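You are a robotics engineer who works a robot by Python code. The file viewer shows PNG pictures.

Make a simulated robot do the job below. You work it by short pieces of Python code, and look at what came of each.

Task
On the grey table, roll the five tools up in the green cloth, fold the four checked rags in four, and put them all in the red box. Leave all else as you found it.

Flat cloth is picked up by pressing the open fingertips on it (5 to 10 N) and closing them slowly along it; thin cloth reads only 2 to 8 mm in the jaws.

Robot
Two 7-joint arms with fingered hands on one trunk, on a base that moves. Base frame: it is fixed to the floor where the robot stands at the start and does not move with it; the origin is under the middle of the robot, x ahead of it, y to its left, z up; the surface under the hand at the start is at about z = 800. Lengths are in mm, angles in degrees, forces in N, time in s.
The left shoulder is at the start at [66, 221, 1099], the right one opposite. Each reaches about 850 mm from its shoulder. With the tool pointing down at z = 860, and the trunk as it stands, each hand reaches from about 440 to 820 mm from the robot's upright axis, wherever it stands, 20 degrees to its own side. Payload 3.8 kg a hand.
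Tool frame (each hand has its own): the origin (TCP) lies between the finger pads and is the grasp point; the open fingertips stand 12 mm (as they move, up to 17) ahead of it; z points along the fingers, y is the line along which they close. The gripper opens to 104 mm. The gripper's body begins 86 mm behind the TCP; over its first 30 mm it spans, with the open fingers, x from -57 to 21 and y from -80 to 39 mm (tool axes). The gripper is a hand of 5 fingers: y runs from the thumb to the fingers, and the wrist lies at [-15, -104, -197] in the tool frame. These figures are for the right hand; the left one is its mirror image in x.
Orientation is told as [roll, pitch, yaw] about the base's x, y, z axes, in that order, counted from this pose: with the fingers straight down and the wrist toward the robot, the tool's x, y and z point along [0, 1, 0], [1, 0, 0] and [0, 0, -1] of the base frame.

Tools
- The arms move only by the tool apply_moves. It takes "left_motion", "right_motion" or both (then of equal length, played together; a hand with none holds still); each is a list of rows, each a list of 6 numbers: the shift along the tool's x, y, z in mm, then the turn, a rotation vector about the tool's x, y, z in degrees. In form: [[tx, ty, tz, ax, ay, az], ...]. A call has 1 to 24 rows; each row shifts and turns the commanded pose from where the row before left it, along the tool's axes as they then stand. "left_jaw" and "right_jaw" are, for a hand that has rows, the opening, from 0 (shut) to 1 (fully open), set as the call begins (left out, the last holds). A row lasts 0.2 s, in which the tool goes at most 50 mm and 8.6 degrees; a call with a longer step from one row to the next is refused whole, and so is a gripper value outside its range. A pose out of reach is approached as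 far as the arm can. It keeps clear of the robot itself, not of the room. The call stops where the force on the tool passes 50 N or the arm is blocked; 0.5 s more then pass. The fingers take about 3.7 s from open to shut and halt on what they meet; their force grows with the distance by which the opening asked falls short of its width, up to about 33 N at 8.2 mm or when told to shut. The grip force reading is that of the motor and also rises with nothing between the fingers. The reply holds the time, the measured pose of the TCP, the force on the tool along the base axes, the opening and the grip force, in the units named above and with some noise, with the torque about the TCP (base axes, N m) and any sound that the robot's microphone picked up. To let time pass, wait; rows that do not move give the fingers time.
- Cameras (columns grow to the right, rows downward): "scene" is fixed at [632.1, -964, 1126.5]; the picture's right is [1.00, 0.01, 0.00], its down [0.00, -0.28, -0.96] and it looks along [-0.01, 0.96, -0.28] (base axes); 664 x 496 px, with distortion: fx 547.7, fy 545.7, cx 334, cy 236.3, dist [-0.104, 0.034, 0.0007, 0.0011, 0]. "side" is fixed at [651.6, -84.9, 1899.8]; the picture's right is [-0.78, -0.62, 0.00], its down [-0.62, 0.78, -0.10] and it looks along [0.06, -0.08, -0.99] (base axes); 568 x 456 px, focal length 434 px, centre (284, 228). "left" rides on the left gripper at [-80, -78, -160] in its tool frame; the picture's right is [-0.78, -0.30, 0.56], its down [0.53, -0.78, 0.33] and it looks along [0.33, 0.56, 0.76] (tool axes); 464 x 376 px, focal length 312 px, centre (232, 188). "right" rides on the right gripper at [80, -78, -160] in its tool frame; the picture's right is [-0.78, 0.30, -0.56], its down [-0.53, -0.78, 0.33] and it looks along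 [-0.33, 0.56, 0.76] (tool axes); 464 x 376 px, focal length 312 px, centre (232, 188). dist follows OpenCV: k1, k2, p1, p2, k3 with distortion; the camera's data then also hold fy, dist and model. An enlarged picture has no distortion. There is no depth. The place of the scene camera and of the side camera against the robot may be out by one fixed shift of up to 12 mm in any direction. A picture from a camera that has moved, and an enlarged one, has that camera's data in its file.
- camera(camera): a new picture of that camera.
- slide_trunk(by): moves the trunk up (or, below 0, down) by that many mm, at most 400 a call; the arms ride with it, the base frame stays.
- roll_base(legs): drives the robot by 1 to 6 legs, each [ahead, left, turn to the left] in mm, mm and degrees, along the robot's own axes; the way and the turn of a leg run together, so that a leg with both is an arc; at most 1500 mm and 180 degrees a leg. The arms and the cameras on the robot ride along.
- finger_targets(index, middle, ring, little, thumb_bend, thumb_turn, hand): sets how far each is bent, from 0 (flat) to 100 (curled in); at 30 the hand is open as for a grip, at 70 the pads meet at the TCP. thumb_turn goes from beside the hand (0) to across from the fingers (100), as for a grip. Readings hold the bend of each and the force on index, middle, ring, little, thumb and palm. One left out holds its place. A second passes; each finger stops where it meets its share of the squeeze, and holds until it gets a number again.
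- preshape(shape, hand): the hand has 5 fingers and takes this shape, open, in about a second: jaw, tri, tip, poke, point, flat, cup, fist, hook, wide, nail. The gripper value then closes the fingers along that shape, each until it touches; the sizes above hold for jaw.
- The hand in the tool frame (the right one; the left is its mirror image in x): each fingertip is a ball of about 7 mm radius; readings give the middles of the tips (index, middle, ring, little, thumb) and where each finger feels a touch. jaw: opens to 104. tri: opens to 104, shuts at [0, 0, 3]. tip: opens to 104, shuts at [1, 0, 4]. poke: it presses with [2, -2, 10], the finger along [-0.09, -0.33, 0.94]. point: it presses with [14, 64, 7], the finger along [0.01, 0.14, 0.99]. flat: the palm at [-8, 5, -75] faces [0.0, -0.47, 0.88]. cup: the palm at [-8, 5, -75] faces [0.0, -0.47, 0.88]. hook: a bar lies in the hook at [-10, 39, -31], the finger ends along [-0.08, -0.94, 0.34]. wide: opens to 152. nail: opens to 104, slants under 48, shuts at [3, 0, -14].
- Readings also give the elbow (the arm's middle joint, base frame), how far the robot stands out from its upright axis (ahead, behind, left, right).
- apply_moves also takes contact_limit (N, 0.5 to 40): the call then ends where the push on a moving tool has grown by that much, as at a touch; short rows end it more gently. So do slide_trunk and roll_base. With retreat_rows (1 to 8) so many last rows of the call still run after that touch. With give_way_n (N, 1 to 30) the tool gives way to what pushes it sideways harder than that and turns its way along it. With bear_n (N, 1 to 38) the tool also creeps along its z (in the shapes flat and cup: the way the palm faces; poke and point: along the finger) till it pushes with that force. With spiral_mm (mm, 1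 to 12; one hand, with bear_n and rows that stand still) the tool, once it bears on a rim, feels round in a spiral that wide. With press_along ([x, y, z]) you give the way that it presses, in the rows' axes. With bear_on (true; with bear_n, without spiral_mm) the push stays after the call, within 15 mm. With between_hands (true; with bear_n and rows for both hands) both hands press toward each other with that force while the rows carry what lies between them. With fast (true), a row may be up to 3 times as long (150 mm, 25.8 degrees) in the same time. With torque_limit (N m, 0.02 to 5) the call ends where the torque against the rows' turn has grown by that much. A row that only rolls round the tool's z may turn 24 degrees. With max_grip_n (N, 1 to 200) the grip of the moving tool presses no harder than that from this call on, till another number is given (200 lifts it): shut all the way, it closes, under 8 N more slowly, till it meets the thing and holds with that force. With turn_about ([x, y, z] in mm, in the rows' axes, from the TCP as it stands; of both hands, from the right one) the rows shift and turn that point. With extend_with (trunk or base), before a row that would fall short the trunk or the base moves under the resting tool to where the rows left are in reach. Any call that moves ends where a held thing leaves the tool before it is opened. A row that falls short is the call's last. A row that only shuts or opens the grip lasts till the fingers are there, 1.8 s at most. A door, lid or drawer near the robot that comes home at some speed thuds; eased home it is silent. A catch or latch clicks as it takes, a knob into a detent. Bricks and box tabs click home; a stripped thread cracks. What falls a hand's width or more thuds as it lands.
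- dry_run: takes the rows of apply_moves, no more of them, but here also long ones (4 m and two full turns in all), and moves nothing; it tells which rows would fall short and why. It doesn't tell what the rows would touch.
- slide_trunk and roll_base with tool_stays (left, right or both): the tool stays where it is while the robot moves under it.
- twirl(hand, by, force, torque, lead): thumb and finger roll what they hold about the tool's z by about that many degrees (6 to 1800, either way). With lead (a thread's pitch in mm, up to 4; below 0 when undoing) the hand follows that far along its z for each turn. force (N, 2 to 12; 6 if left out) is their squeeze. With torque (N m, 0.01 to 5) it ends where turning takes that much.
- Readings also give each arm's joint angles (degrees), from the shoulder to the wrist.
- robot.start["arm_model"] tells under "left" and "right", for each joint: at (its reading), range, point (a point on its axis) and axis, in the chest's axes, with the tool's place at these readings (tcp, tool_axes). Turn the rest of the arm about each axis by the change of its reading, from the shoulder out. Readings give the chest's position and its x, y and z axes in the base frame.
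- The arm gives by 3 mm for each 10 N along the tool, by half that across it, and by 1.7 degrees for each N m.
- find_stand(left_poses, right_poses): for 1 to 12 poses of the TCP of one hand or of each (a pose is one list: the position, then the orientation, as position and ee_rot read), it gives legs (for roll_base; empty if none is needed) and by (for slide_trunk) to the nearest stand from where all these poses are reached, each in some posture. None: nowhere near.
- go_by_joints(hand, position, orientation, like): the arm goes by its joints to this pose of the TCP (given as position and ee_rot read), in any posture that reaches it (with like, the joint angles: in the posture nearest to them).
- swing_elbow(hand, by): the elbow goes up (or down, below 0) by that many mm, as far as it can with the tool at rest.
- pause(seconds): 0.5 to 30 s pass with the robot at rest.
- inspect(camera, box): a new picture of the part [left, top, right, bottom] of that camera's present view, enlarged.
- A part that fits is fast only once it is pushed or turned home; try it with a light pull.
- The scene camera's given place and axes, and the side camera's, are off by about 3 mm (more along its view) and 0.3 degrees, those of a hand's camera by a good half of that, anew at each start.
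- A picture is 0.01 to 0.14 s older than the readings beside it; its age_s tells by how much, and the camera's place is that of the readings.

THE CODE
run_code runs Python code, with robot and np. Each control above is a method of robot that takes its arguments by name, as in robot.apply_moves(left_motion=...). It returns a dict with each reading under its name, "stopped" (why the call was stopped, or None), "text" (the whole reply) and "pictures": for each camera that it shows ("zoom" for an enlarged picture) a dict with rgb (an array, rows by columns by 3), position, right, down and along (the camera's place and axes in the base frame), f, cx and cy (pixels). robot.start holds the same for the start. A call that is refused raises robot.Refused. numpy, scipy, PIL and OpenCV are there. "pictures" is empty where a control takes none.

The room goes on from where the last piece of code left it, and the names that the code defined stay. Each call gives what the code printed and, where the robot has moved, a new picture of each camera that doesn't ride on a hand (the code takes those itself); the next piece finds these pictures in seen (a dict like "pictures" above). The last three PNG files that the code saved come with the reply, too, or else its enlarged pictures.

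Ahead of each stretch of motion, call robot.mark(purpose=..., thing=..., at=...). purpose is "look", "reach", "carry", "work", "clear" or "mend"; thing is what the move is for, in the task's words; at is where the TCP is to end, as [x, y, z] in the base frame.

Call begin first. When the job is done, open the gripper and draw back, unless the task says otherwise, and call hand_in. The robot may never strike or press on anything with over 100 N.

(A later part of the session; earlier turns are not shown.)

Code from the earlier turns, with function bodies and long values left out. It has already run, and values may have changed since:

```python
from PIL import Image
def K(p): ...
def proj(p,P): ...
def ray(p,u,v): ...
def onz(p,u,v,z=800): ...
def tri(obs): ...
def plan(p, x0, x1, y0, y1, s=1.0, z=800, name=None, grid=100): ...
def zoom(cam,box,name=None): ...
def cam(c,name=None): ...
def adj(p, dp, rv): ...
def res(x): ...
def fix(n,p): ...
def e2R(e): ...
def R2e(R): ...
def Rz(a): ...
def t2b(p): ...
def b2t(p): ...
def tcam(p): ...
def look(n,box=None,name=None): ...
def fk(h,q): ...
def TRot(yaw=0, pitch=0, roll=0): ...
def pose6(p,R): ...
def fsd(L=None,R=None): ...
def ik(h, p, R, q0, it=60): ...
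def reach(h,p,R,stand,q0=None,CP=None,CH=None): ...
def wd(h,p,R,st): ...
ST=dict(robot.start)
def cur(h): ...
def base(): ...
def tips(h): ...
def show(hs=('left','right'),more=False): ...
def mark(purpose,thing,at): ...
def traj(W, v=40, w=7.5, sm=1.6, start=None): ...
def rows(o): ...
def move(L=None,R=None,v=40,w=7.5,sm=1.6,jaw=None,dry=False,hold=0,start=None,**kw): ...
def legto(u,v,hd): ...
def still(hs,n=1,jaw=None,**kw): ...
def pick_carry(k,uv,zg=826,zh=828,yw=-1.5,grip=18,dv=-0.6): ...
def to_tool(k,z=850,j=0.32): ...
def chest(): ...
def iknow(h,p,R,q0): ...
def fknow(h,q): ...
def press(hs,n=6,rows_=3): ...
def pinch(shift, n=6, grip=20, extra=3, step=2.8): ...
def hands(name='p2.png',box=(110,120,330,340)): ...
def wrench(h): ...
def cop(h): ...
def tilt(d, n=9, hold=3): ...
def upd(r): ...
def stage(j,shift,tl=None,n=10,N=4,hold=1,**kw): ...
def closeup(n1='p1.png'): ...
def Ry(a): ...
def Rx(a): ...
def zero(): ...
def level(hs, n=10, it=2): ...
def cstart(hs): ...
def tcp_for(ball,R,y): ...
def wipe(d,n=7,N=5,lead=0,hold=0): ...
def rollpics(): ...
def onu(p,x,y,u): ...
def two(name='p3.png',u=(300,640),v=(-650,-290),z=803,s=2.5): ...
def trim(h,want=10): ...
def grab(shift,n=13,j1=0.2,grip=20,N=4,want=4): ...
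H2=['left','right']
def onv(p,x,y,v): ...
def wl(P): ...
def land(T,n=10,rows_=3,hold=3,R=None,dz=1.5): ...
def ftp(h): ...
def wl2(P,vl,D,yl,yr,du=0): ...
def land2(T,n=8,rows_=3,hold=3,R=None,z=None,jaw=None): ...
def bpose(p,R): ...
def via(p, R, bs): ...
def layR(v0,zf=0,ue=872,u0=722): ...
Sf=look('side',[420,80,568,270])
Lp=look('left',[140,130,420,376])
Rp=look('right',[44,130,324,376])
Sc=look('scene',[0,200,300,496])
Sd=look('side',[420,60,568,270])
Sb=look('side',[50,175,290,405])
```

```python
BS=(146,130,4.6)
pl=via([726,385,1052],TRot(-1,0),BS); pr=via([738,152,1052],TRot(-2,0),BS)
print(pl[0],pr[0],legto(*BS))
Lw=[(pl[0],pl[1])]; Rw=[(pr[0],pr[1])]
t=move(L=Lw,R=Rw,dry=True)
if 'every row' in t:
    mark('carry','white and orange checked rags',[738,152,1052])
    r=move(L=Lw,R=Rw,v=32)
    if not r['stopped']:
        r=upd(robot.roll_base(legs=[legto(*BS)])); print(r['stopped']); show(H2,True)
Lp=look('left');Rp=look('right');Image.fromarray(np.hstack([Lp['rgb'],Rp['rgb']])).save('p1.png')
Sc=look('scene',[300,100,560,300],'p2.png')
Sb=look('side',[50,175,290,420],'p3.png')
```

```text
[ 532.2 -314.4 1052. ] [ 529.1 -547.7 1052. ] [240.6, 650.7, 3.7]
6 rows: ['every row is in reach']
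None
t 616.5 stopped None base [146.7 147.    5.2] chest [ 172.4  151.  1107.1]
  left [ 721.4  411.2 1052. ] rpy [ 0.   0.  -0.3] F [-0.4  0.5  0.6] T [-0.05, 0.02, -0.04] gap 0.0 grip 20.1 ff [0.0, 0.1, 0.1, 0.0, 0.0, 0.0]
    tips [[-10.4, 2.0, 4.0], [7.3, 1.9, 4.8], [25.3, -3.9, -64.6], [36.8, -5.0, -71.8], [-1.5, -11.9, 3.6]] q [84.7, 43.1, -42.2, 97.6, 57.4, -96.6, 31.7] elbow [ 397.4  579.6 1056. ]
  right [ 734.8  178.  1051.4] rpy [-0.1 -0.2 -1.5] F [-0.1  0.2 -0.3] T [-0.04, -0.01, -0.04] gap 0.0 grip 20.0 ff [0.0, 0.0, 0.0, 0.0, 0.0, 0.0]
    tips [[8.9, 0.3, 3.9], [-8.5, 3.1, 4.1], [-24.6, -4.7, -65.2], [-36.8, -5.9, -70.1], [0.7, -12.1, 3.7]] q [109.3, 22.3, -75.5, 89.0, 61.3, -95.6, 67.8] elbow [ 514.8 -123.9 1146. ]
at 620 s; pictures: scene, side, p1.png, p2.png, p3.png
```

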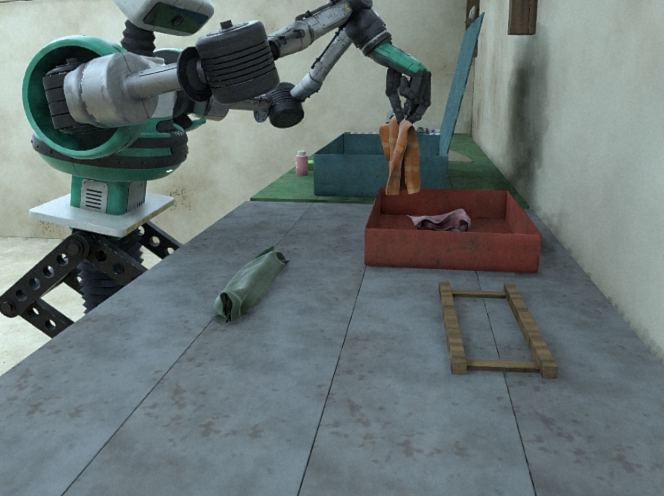

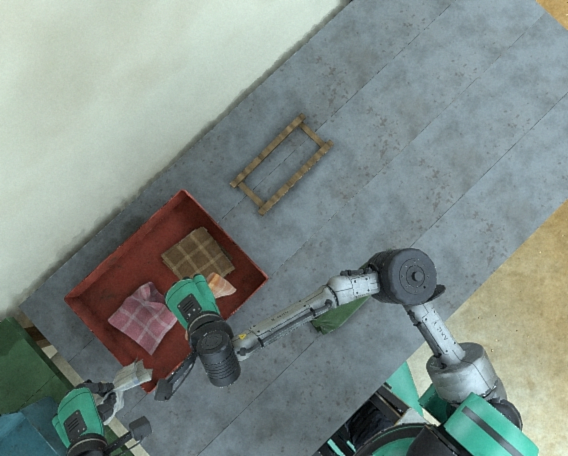

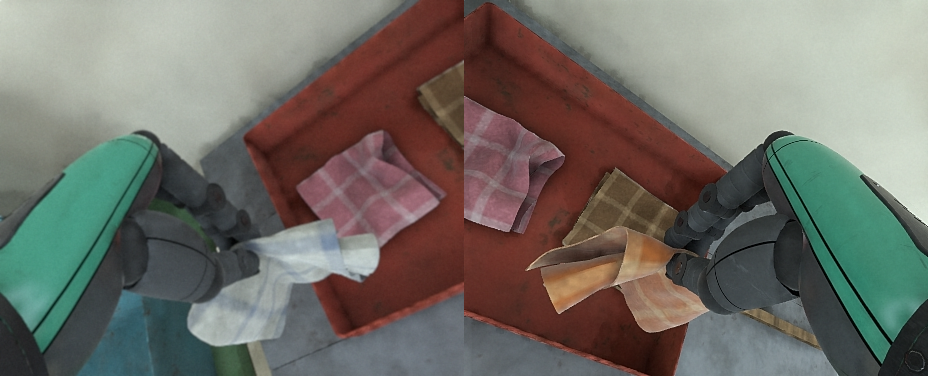

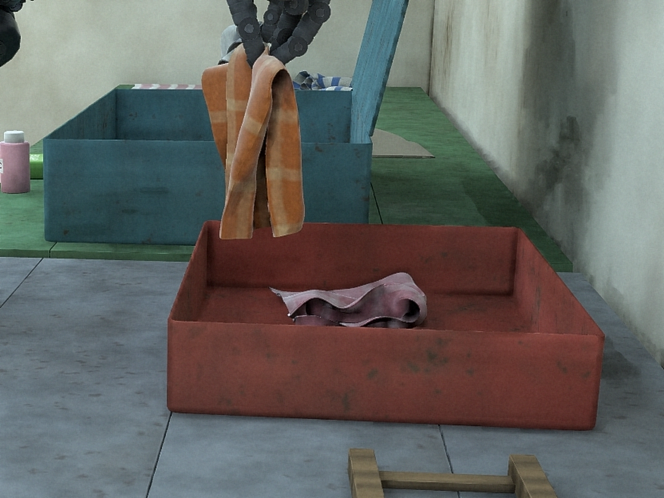

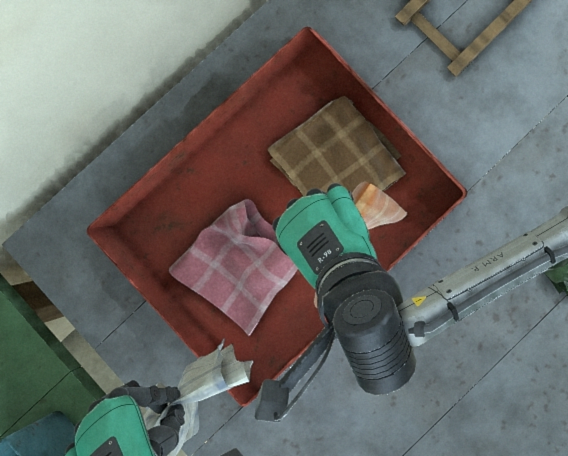

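```python
print([onv(Sc,*p,135).round(0).tolist() for p in [(222,238),(252,238),(300,230),(203,72)]])
Rw=[([733,158,1005],TRot(-2,0)),([728,152,966],TRot(-2,0)),([733,152,944],Ry(3)@TRot(-2,0)),([826,152,866],Ry(10)@TRot(-2,0)),([868,152,842],Ry(13)@TRot(-2,0))]
t=move(R=Rw,dry=True)
if 'every row' in t:
    mark('carry','orange checked rag',[868,152,842])
    r=move(R=Rw,v=24,hold=1)
    show(H2)
Lp=look('left');Rp=look('right');Image.fromarray(np.hstack([Lp['rgb'],Rp['rgb']])).save('p1.png')
look('side',[140,200,270,320],'p2.png')
```

```text
[[702.0, 135.0, 918.0], [724.0, 135.0, 918.0], [760.0, 135.0, 925.0], [685.0, 135.0, 1041.0]]
9 rows: ['every row is in reach']
t 623.2 stopped None base [146.6 146.9   5.2] chest [ 172.6  152.1 1107.2]
  left [ 721.5  412.2 1051.7] rpy [ 0.   0.  -0.3] F [-0.2  0.3  0.5] T [-0.02, 0.02, -0.01] gap 0.0 grip 19.9 ff [0.0, 0.1, 0.0, 0.0, 0.1, 0.0]
  right [868.4 152.1 842. ] rpy [-0.5 12.9 -1.9] F [-0.6 -0.3 -0.5] T [0.03, -0.09, -0.01] gap 0.0 grip 20.4 ff [0.0, 0.0, 0.0, 0.1, 0.0, 0.0]
at 623 s; pictures: scene, side, p1.png, p2.png
```

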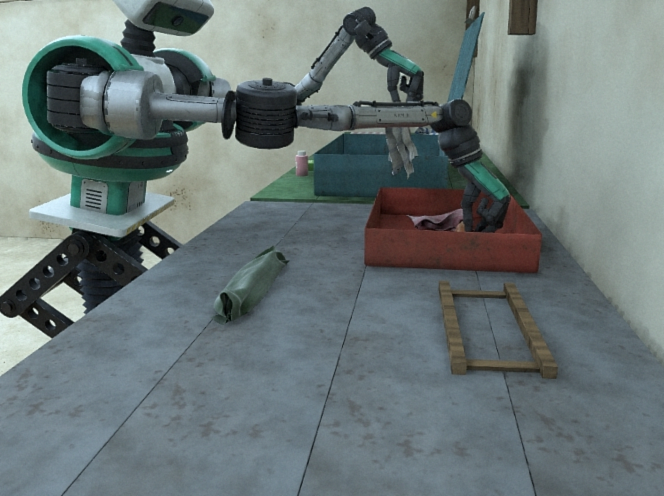

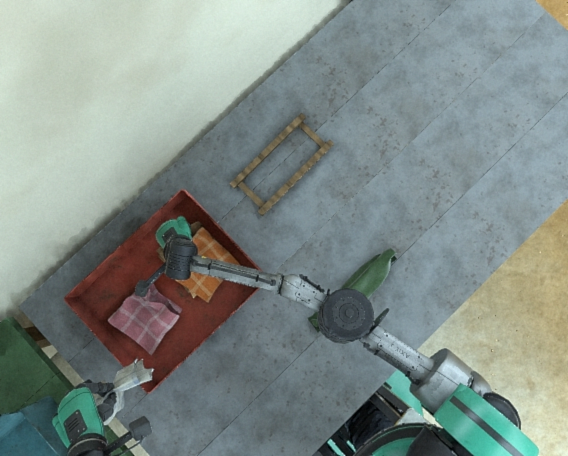

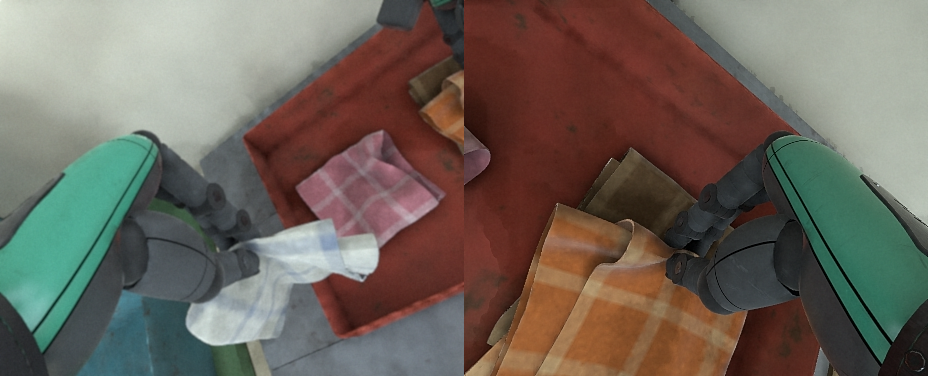

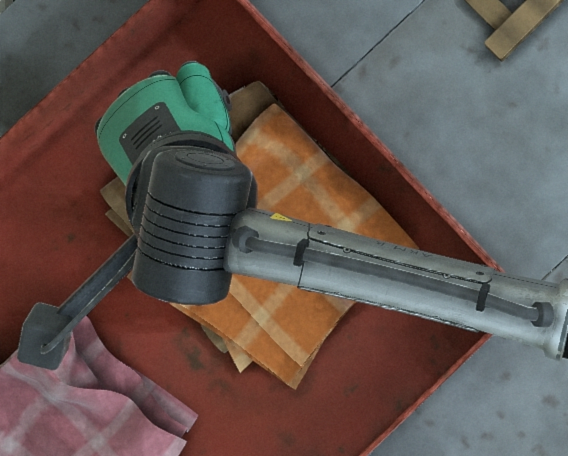

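```python
mark('clear','orange checked rag',[870,142,920])
r=move(R=[([869,152,844],None)],v=2,jaw=0.28,hold=1)
Rw=[([880,152,848],Ry(11)@TRot(-2,0)),([887,151,864],Ry(8)@TRot(-2,0)),([872,142,920],Ry(3)@TRot(-1,0))]
t=move(R=Rw,dry=True)
if 'every row' in t:
    r=move(R=Rw,v=16)
show(H2)
Rp=look('right',name='p1.png')
look('side',[140,200,270,320],'p2.png')
Sr=look('side',[285,225,425,350],'p3.png')
t=move(L=[([600,300,1000],TRot(0,0)),([500,42,900],TRot(-3,0)),([500,42,812],TRot(-3,0))],R=[([650,-50,960],TRot(0,0)),([500,-194,900],TRot(3,0)),([500,-194,816],TRot(3,0))],dry=True)
```

```text
4 rows: ['every row is in reach']
t 626.7 stopped None base [146.6 146.9   5.2] chest [ 172.7  152.1 1107.2]
  left [ 721.6  412.2 1051.6] rpy [ 0.   0.  -0.3] F [-0.2  0.5  0.5] T [-0.06, 0.01, -0.03] gap 0.0 grip 20.3 ff [0.0, 0.0, 0.0, 0.0, 0.0, 0.0]
  right [872.4 141.6 920.2] rpy [-0.   2.9 -1. ] F [-0.4  0.1 -0.8] T [-0.02, -0.07, -0.02] gap 30.3 grip 0.1 ff [0.0, 0.0, 0.0, 0.0, 0.0, 0.1]
19 rows: ['right hand would fall short: row 13, 14, 15, 16 (row 13: joint 4 at its end (1 is at the shoulder); short by 20.0 mm and 0.0 degrees; the last pose is in reach with the trunk moved by 50.0 mm; with extend_with the robot looks for a place from which the rows are in reach)']
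at 627 s; pictures: scene, side, p1.png, p2.png, p3.png
```

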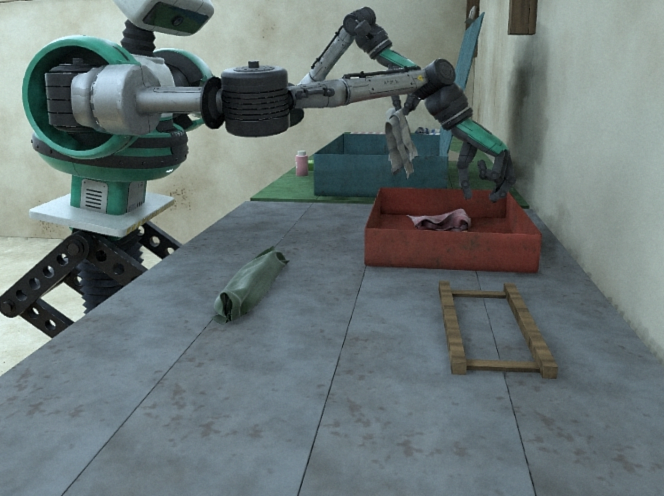

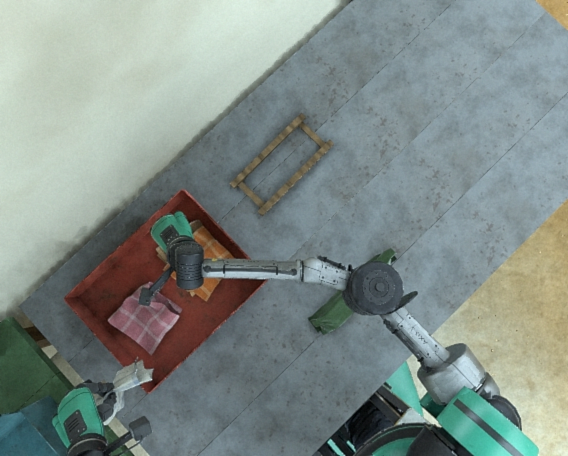

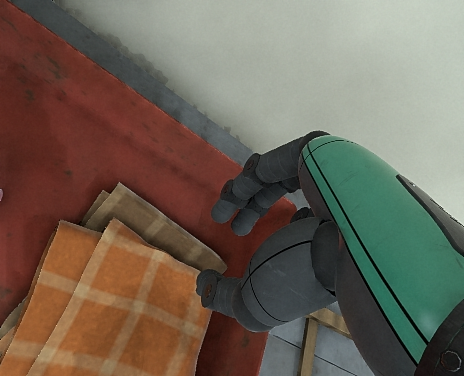

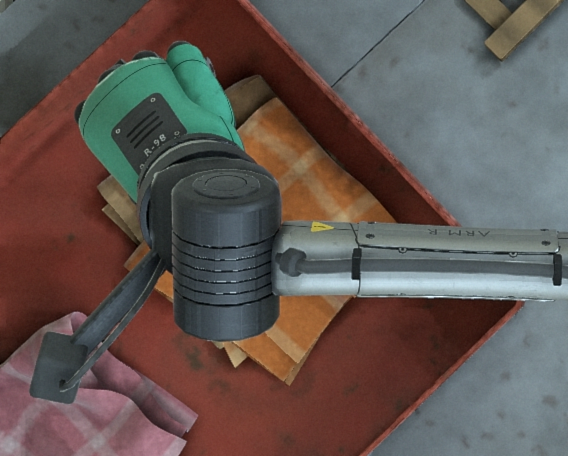

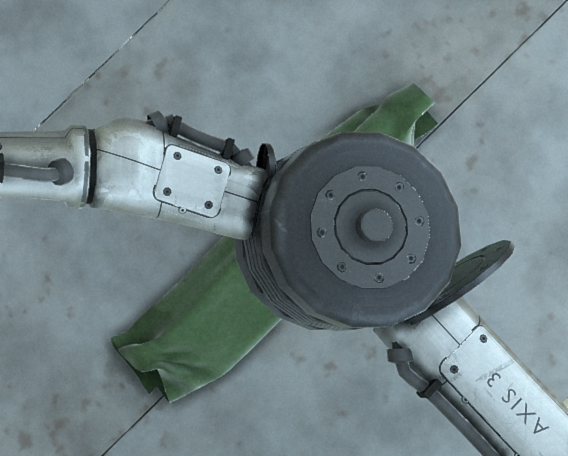

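```python
BR=(40,-76,0.0)
pr=via([500,-194,925],TRot(3,0),BR); print(pr[0])
Lw=[([722,350,1005],TRot(-1,0)),([720,340,962],Ry(2)@TRot(-1,0)),([727,340,941],Ry(6)@TRot(-1,0)),([822,340,868],Ry(11)@TRot(-1,0)),([862,340,846],Ry(12)@TRot(-1,0))]
p0=cur('right')[0]; pe=pr[0]
Rw=[(p0+(pe-p0)*f+np.array([0,0,dz]),TRot(-1+9.2*f,0)) for f,dz in [(0.3,22),(0.52,24),(0.63,20),(0.93,4),(1.0,0)]]
t=move(L=Lw,R=Rw,dry=True)
if 'every row' in t:
    mark('carry','white checked rag',[862,340,846])
    r=move(L=Lw,R=Rw,v=25,hold=1,jaw={'right':0.7})
    show(H2)
Lp=look('left');Rp=look('right');Image.fromarray(np.hstack([Lp['rgb'],Rp['rgb']])).save('p1.png')
look('scene',[385,175,505,255],'p2.png')
look('side',[50,175,290,405],'p3.png')
```

```text
[615.4  71.1 925. ]
10 rows: ['every row is in reach']
t 630.8 stopped None base [146.6 146.9   5.2] chest [ 172.6  152.1 1107.2]
  left [862.  339.9 846.7] rpy [-0.1 12.2 -1.1] F [-0.2  0.5  0.5] T [-0.07, 0.02, -0.02] gap 0.0 grip 20.3 ff [0.0, 0.0, 0.0, 0.0, 0.1, 0.0]
  right [614.6  72.1 925.7] rpy [-0.3  0.1  8.2] F [-0.4  0.1 -0.1] T [-0.01, -0.04, -0.03] gap 72.3 grip 0.0 ff [0.1, 0.1, 0.1, 0.0, 0.0, 0.0]
at 631 s; pictures: scene, side, p1.png, p2.png, p3.png
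```

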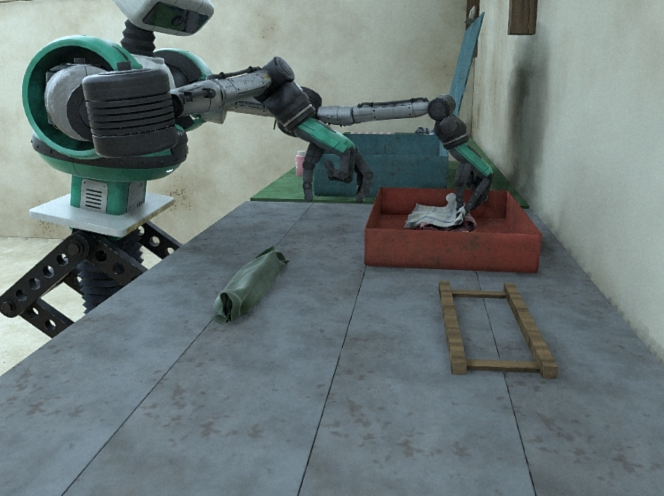

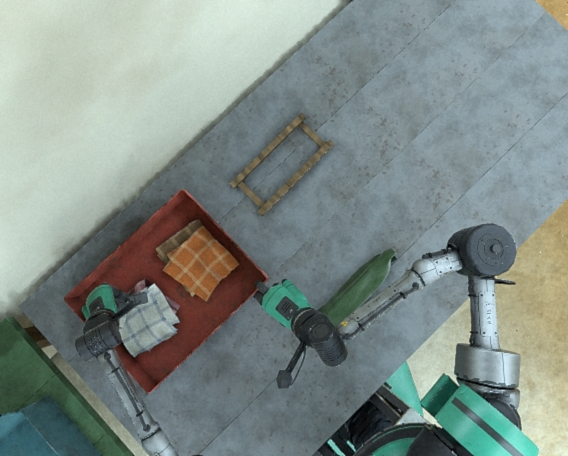

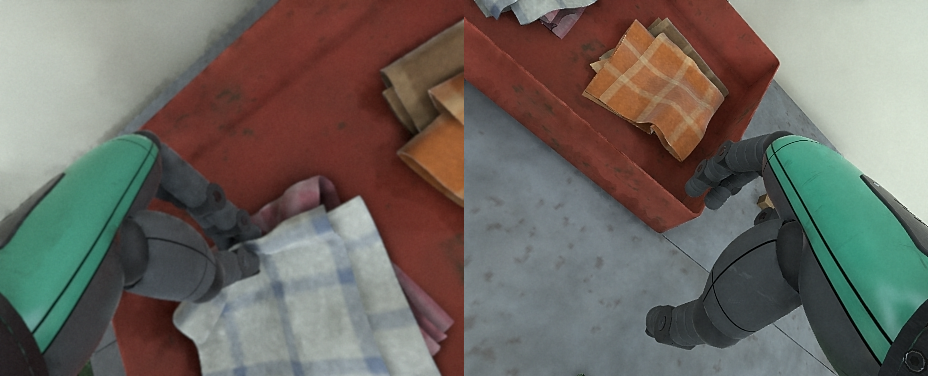

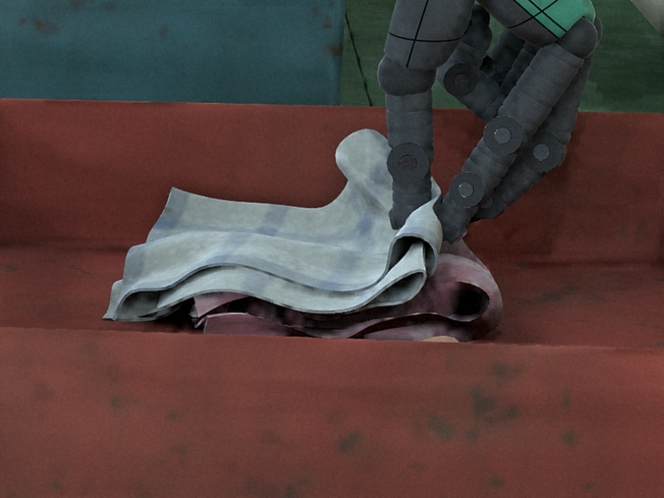

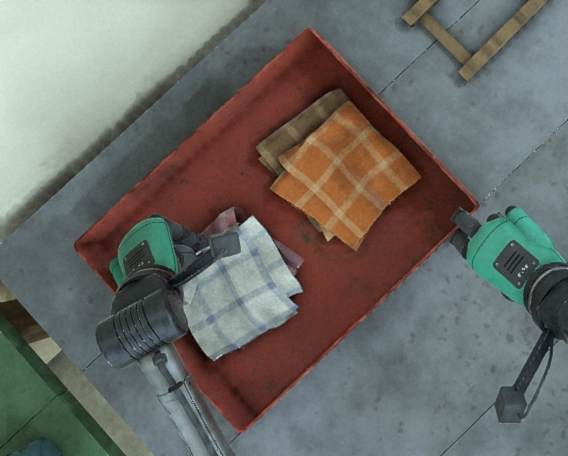

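```python
mark('clear','white checked rag',[868,338,915])
r=move(L=[([864,340,848],None)],v=2,jaw=0.28,hold=1)
Lw=[([876,340,850],Ry(9)@TRot(-1,0)),([888,340,864],Ry(5)@TRot(-1,0)),([872,338,915],Ry(1)@TRot(-1,0))]
t=move(L=Lw,dry=True)
if 'every row' in t:
    r=move(L=Lw,v=15)
show(H2)
Lp=look('left',name='p1.png')
look('scene',[385,175,505,255],'p2.png')
look('side',[50,175,290,405],'p3.png')
```

```text
4 rows: ['every row is in reach']
t 634.4 stopped None base [146.7 146.9   5.2] chest [ 172.5  152.1 1107.5]
  left [871.8 338.4 914.9] rpy [-0.3  0.9 -0.8] F [-0.2  0.4  0.4] T [-0.05, 0.01, -0.03] gap 29.8 grip 0.0 ff [0.0, 0.0, 0.0, 0.0, 0.0, 0.0]
  right [614.6  72.  925.6] rpy [-0.2  0.1  8.2] F [-0.1  0.2 -0.2] T [-0.03, -0.0, -0.02] gap 72.3 grip 0.0 ff [0.0, 0.1, 0.1, 0.0, 0.0, 0.0]
at 634 s; pictures: scene, side, p1.png, p2.png, p3.png
```

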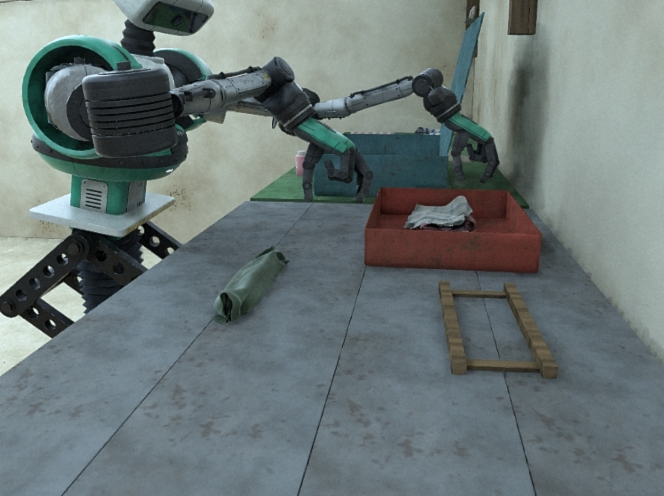

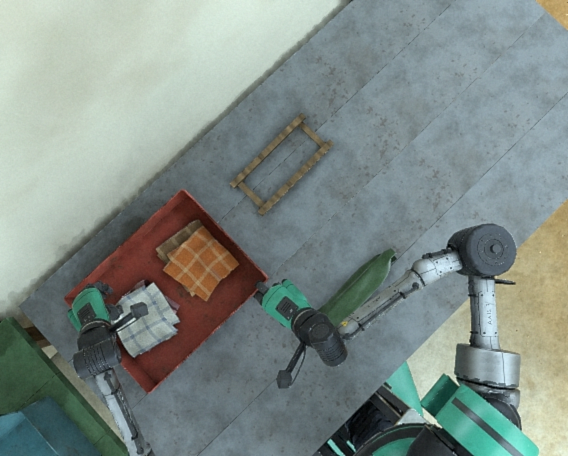

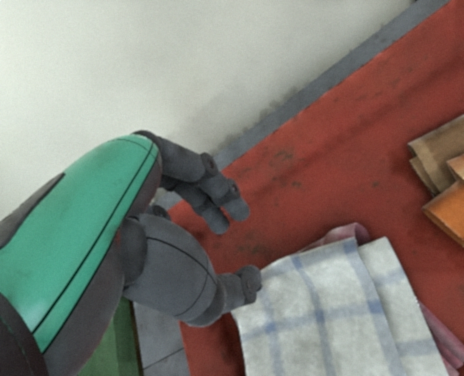

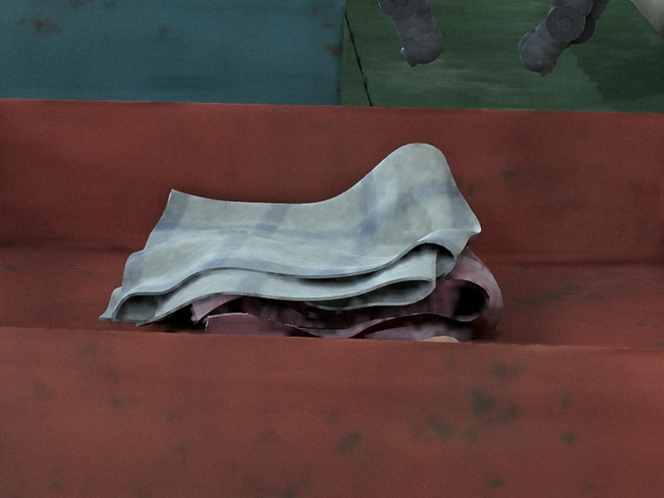

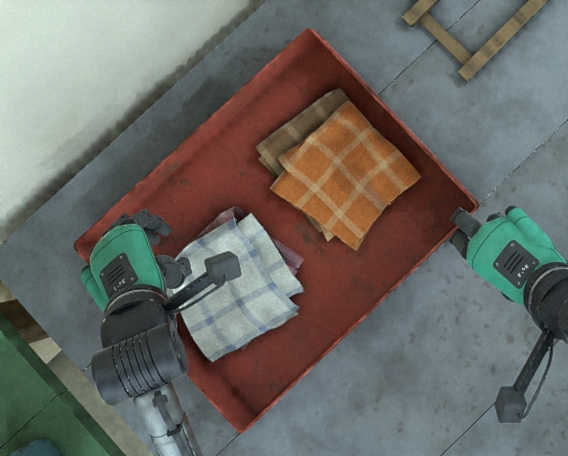

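```python
Sc=look('scene',[385,175,505,255]); print('white peak',onv(Sc,420,145,400).round(0),onv(Sc,480,232,290).round(0))
pl=via([500,42,925],TRot(-3,0),BR); print(pl[0],legto(*BR))
Lw=[([800,330,940],TRot(0,0)),(pl[0],pl[1])]
t=move(L=Lw,dry=True)
if 'every row' in t:
    mark('reach','green cloth roll with the five tools',[500,42,925])
    r=move(L=Lw,v=42,jaw=0.7)
    if not r['stopped']:
        r=upd(robot.roll_base(legs=[legto(*BR)])); print(r['stopped']); show(H2,True)
Lp=look('left');Rp=look('right')
Image.fromarray(np.hstack([plan(Lp,420,600,-80,100,3,z=815,grid=20),plan(Rp,420,600,-260,-80,3,z=818,grid=20)])).save('p1.png')
Sb=look('side',[50,175,290,405]); plan(Sb,660,980,40,450,2.2,z=825,grid=20,name='p2.png')
look('scene',[190,230,310,330],'p3.png')
```

```text
white peak [857. 400. 865.] [873. 290. 854.]
[594.2 306.1 925. ] [-116.8, -217.9, -5.2]
9 rows: ['every row is in reach']
None
t 638.8 stopped None base [ 38.1 -73.7  -0.1] chest [  66.6  -74.2 1106.7]
  left [499.5  42.6 923.7] rpy [ 0.1  0.  -3.3] F [-0.   0.7  0.9] T [-0.08, 0.05, -0.03] gap 71.9 grip 0.1 ff [0.0, 0.0, 0.0, 0.0, 0.0, 0.0]
    tips [[-9.6, 42.9, 3.2], [7.9, 42.6, 4.0], [24.6, -6.5, -55.9], [37.4, -7.7, -61.9], [0.5, -44.3, 2.4]] q [67.1, 47.9, -51.1, 133.0, 45.5, -98.8, 61.8] elbow [290.6 346.9 995. ]
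  right [ 499.4 -192.7  925.4] rpy [-0.3  0.1  3.2] F [-0.5 -0.2 -0.4] T [0.03, -0.08, 0.01] gap 72.3 grip 0.1 ff [0.0, 0.0, 0.0, 0.0, 0.1, 0.1]
    tips [[8.3, 42.2, 3.8], [-7.9, 42.4, 3.8], [-24.4, -6.7, -54.7], [-35.9, -9.5, -61.8], [-0.1, -45.6, 2.6]] q [96.7, 56.6, -80.5, 133.1, 56.6, -85.0, 72.9] elbow [ 289.7 -523.9 1088.9]
at 639 s; pictures: scene, side, p1.png, p2.png, p3.png
```

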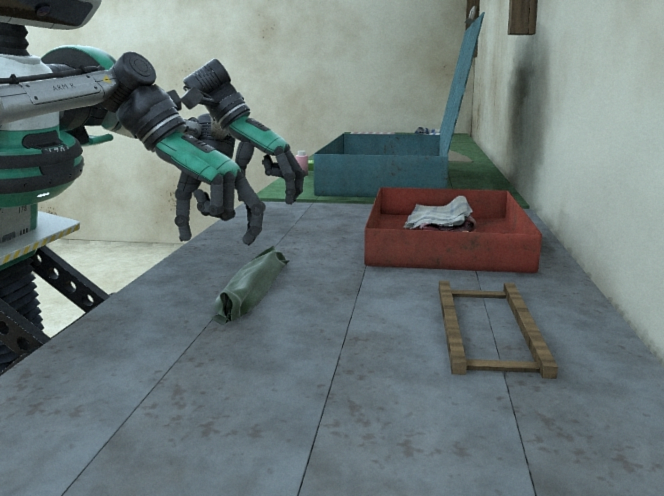

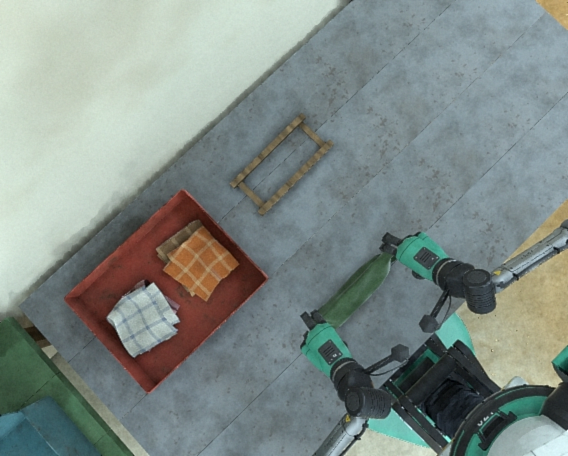

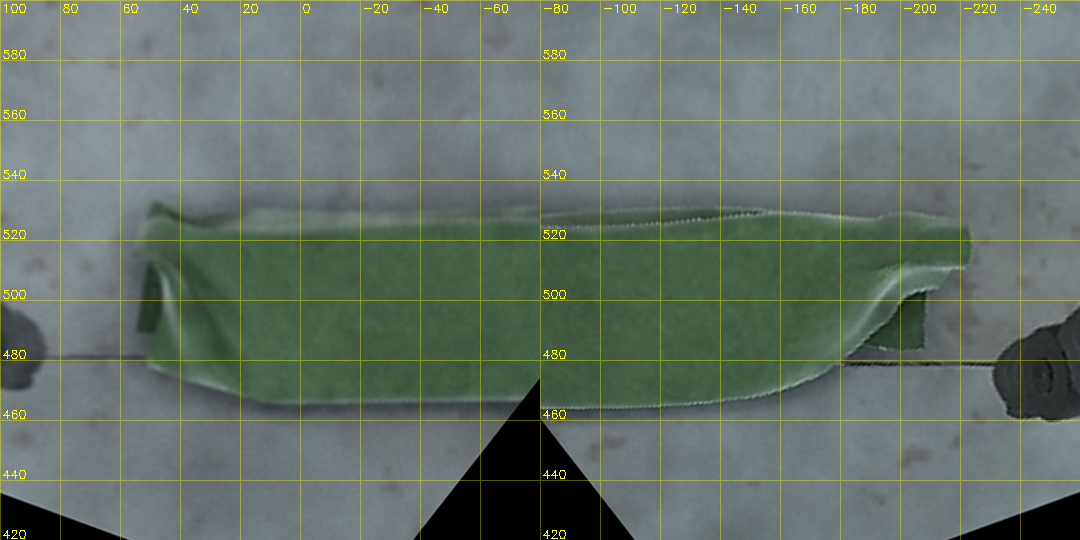

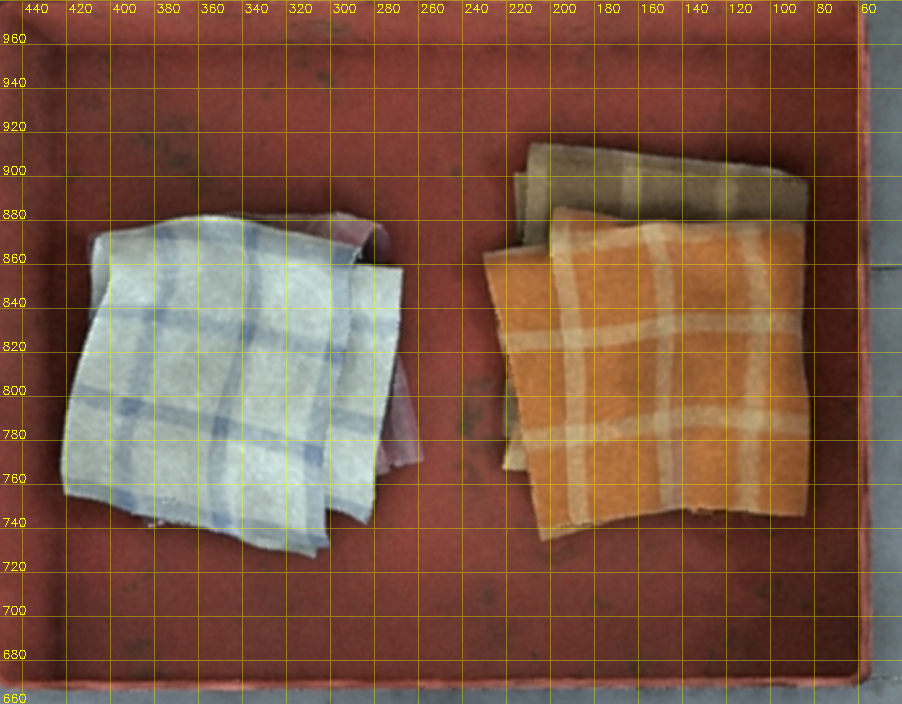

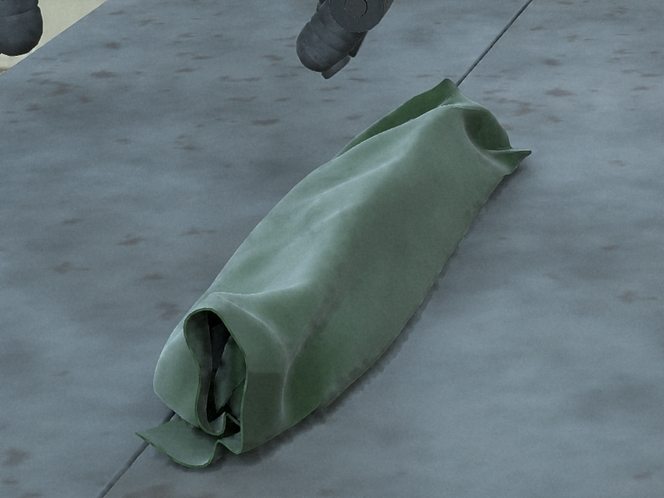

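```python
Lq=look('left',[225,190,365,310]); Rq=look('right',[99,190,239,310])
Image.fromarray(np.hstack([Lq['rgb'],Rq['rgb']])).save('p1.png')
Sc=look('scene',[205,280,255,330],'p2.png')
Sc2=look('scene',[250,238,300,278],'p3.png')
print(proj(Lq,np.array([500,42,803.])),proj(Rq,np.array([500,-194,803.])))
```

```text
[279.4 255.2] [188.  247.9]
at 639 s; pictures: p1.png, p2.png, p3.png
```

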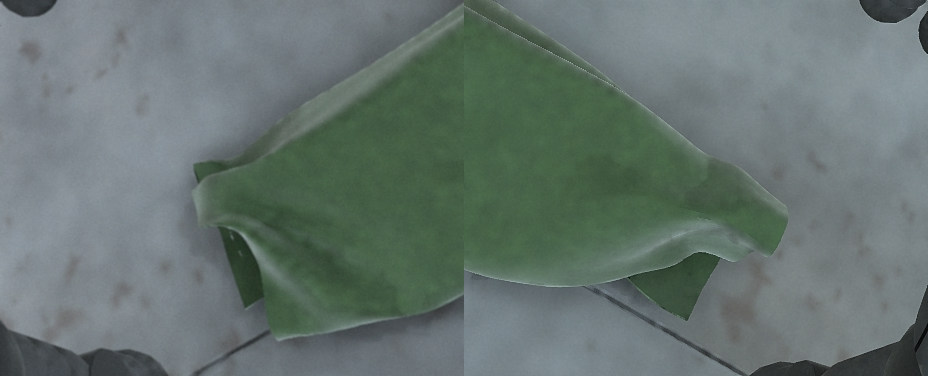

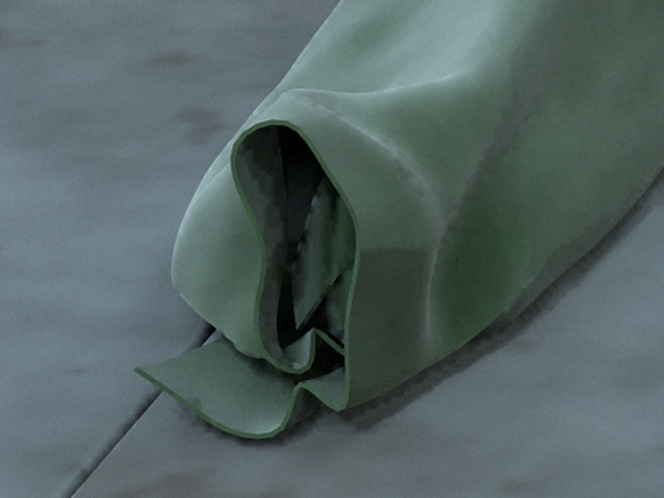

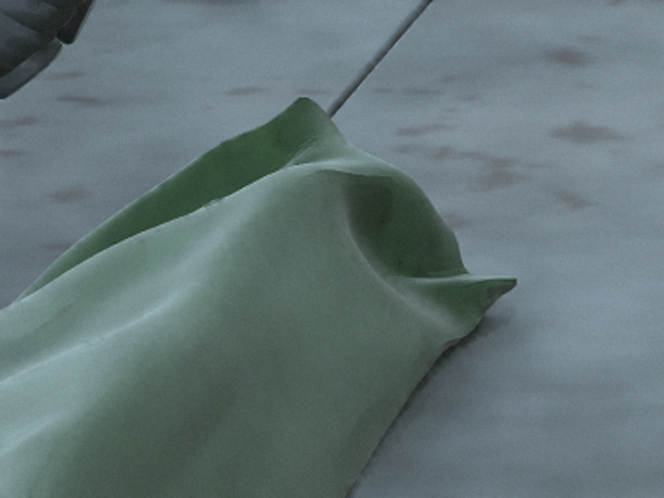

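```python
mark('reach','green cloth roll with the five tools',[505,40,811])
r=move(L=[([505,40,862],TRot(-3,0))],R=[([508,-195,864],TRot(3,0))],v=32)
zero()
land2({'left':[505,40],'right':[508,-195]},n=9,rows_=3,hold=4,R={'left':TRot(-3,0),'right':TRot(3,0)},z={'left':811,'right':814})
closeup('p1.png')
d={h:trim(h,0) for h in H2}
look('scene',[170,230,310,340],'p2.png')
```

```text
t 642.0 stopped None base [ 38.1 -73.7  -0.1] chest [  64.2  -75.7 1106.8]
  left [505.6  39.1 809.9] rpy [-0.3 -0.2 -2.8] F [1.3 1.  9.8] T [-0.05, 0.15, -0.02] gap 75.8 grip 10.5 ff [0.0, 2.7, 0.0, 0.1, 6.5, 0.0]
  right [ 509.1 -194.6  813.8] rpy [ 0.2 -0.6  3.2] F [-0.4  0.5  9.4] T [-0.04, 0.04, 0.01] gap 73.8 grip 0.1 ff [0.0, 3.9, 0.0, 0.0, 5.9, 0.1]
left (np.float64(8.9), array([  0., -11.])) [[548.0, 27.4, 806.9], [548.8, 45.5, 805.5], [462.2, 40.3, 805.7]]
right (np.float64(9.6), array([-4., -8.])) [[552.3, -182.7, 809.8], [551.9, -200.1, 810.4], [465.2, -197.5, 811.0]]
  press left 8.9 [  0. -11.] z 809.9 ff [0.0, 2.7, 0.0, 0.1, 6.5, 0.0] trim -0.17
  press right 9.6 [-4. -8.] z 813.8 ff [0.0, 3.9, 0.0, 0.0, 5.9, 0.1] trim -0.13
at 642 s; pictures: scene, side, p1.png, p2.png
```

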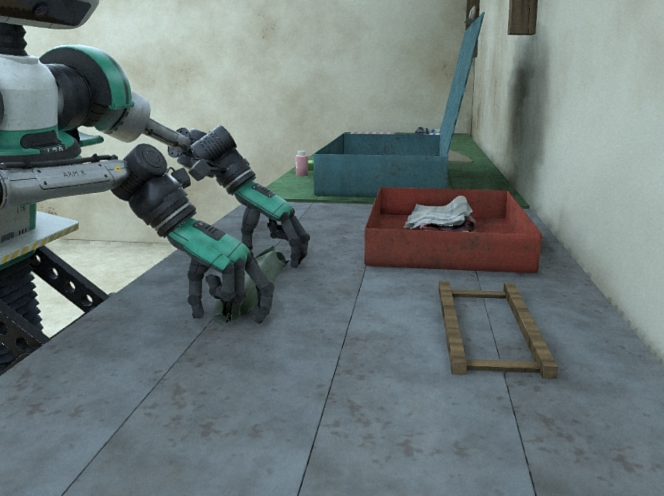

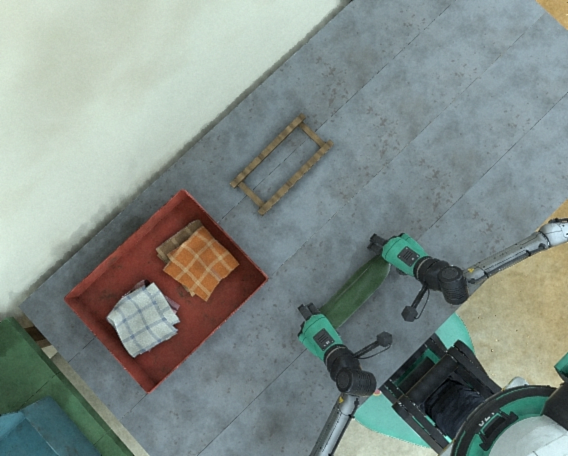

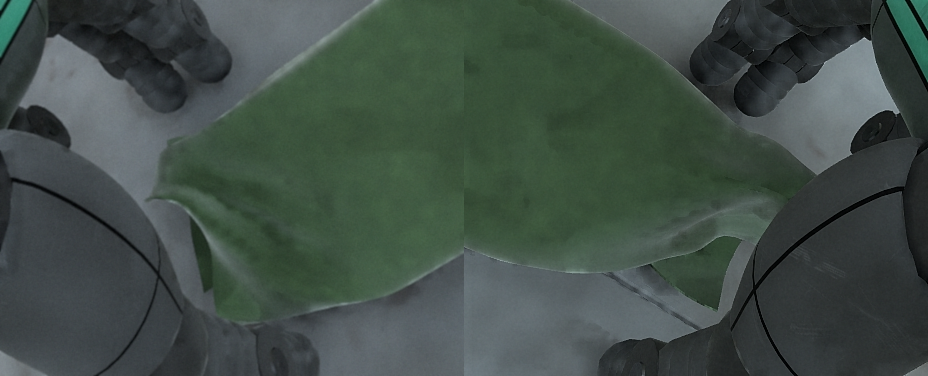

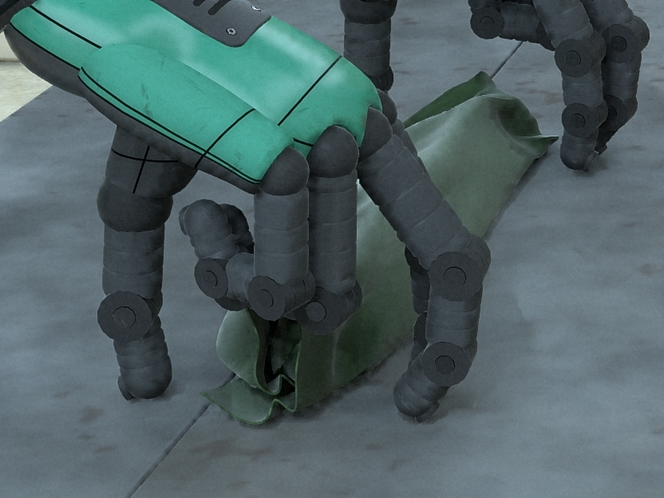

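```python
stage(0.24,{h:[0,0,0] for h in H2},d,n=8,N=4,hold=5,max_grip_n=30)
closeup('p1.png')
look('scene',[170,230,310,340],'p2.png')
```

```text
t 644.3 stopped None base [ 38.2 -73.7  -0.1] chest [  64.6  -76.  1106.9]
  left [505.7  38.8 809.7] rpy [-0.3 -0.4 -2.7] F [1.3 0.7 8. ] T [-0.08, 0.04, -0.03] gap 11.1 grip 0.7 ff [0.1, 0.1, 0.1, 0.0, 0.2, 0.0]
  right [ 510.5 -194.8  812.8] rpy [ 0.4 -0.6  3. ] F [ 1.1 -1.3 10.6] T [0.06, -0.06, -0.03] gap 11.4 grip 0.8 ff [0.7, 1.0, 0.0, 0.1, 5.6, 0.0]
left (np.float64(7.1), array([-2.,  2.])) None [[-9.1, 10.9, 3.6], [9.1, 9.7, 3.4], [-1.1, -8.9, 2.2]]
right (np.float64(10.8), array([5., 2.])) [[3.7, 6.3, 11.0], [-12.5, 5.1, 11.2], None, None, [4.7, -16.4, 11.4]] [[8.0, 3.8, 2.6], [-9.5, 8.4, 3.2], [1.4, -13.2, 0.9]]
at 645 s; pictures: scene, side, p1.png, p2.png
```

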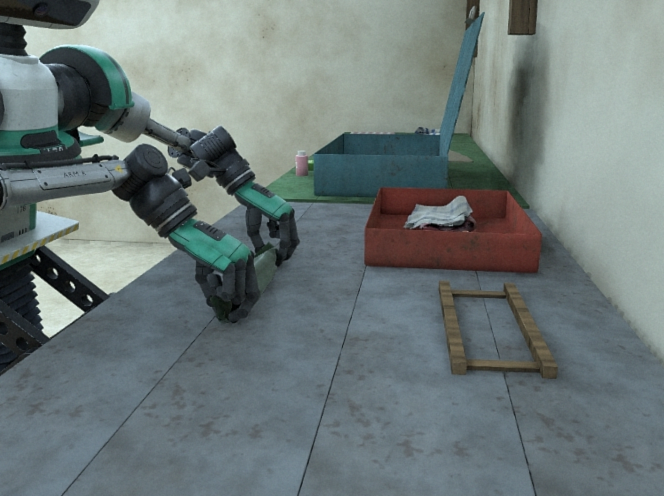

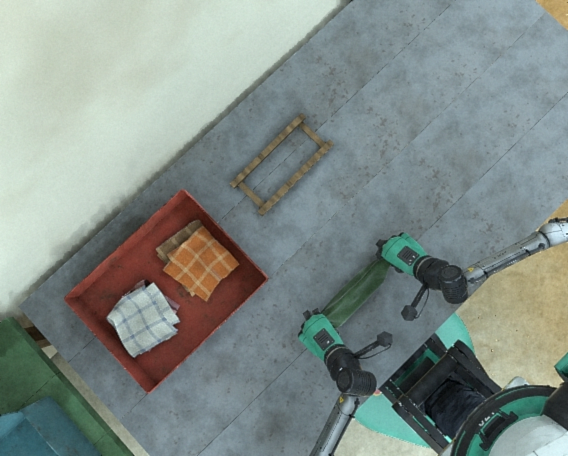

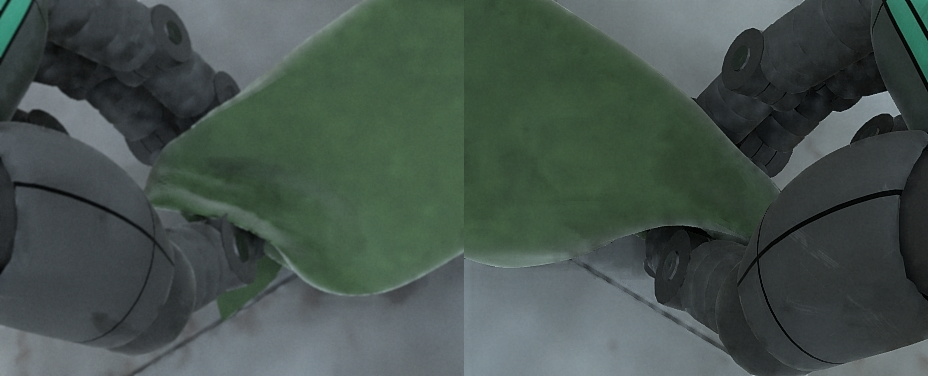

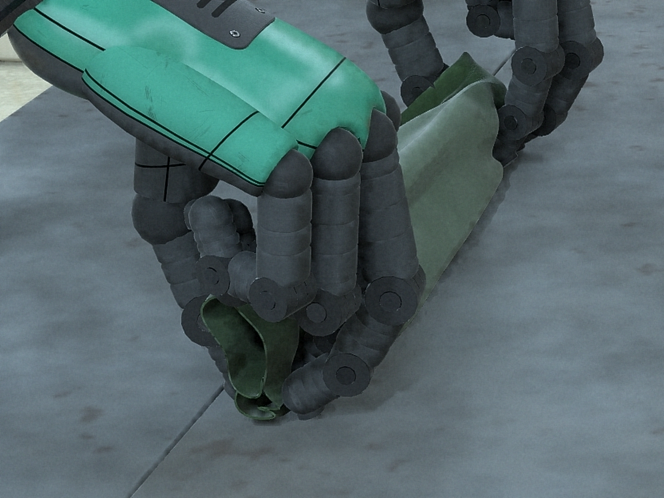

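```python
stage(0,{h:[0,0,0] for h in H2},n=6,N=2,hold=3,max_grip_n=30)
closeup('p1.png')
g=[ST[h+'_gripper_force'] for h in H2]; print(g)
```

```text
t 646.6 stopped None base [ 38.1 -73.6  -0.1] chest [  64.3  -75.7 1106.8]
  left [504.3  39.4 810.5] rpy [-0.3 -0.5 -2.7] F [-1.7  1.9  8.5] T [-0.09, -0.05, -0.02] gap 0.0 grip 30.4 ff [7.2, 0.0, 0.0, 0.1, 0.2, 0.0]
  right [ 509.4 -194.3  813.9] rpy [ 0.4 -0.4  3.1] F [1.2 0.2 6.1] T [0.13, -0.04, 0.01] gap 0.0 grip 30.4 ff [0.3, 0.1, 0.0, 0.0, 0.0, 0.0]
left (np.float64(7.6), array([-4., 14.])) [[-6.7, 12.2, 12.9], None, None, None, None] [[-9.8, 9.0, 4.8], [9.9, -9.1, -5.5], [-2.8, -0.2, -0.3]]
right (np.float64(6.3), array([19.,  1.])) None [[9.4, 1.3, 3.8], [-9.2, 0.4, 3.2], [0.7, -10.0, 1.9]]
[30.4, 30.4]
at 647 s; pictures: scene, side, p1.png
```

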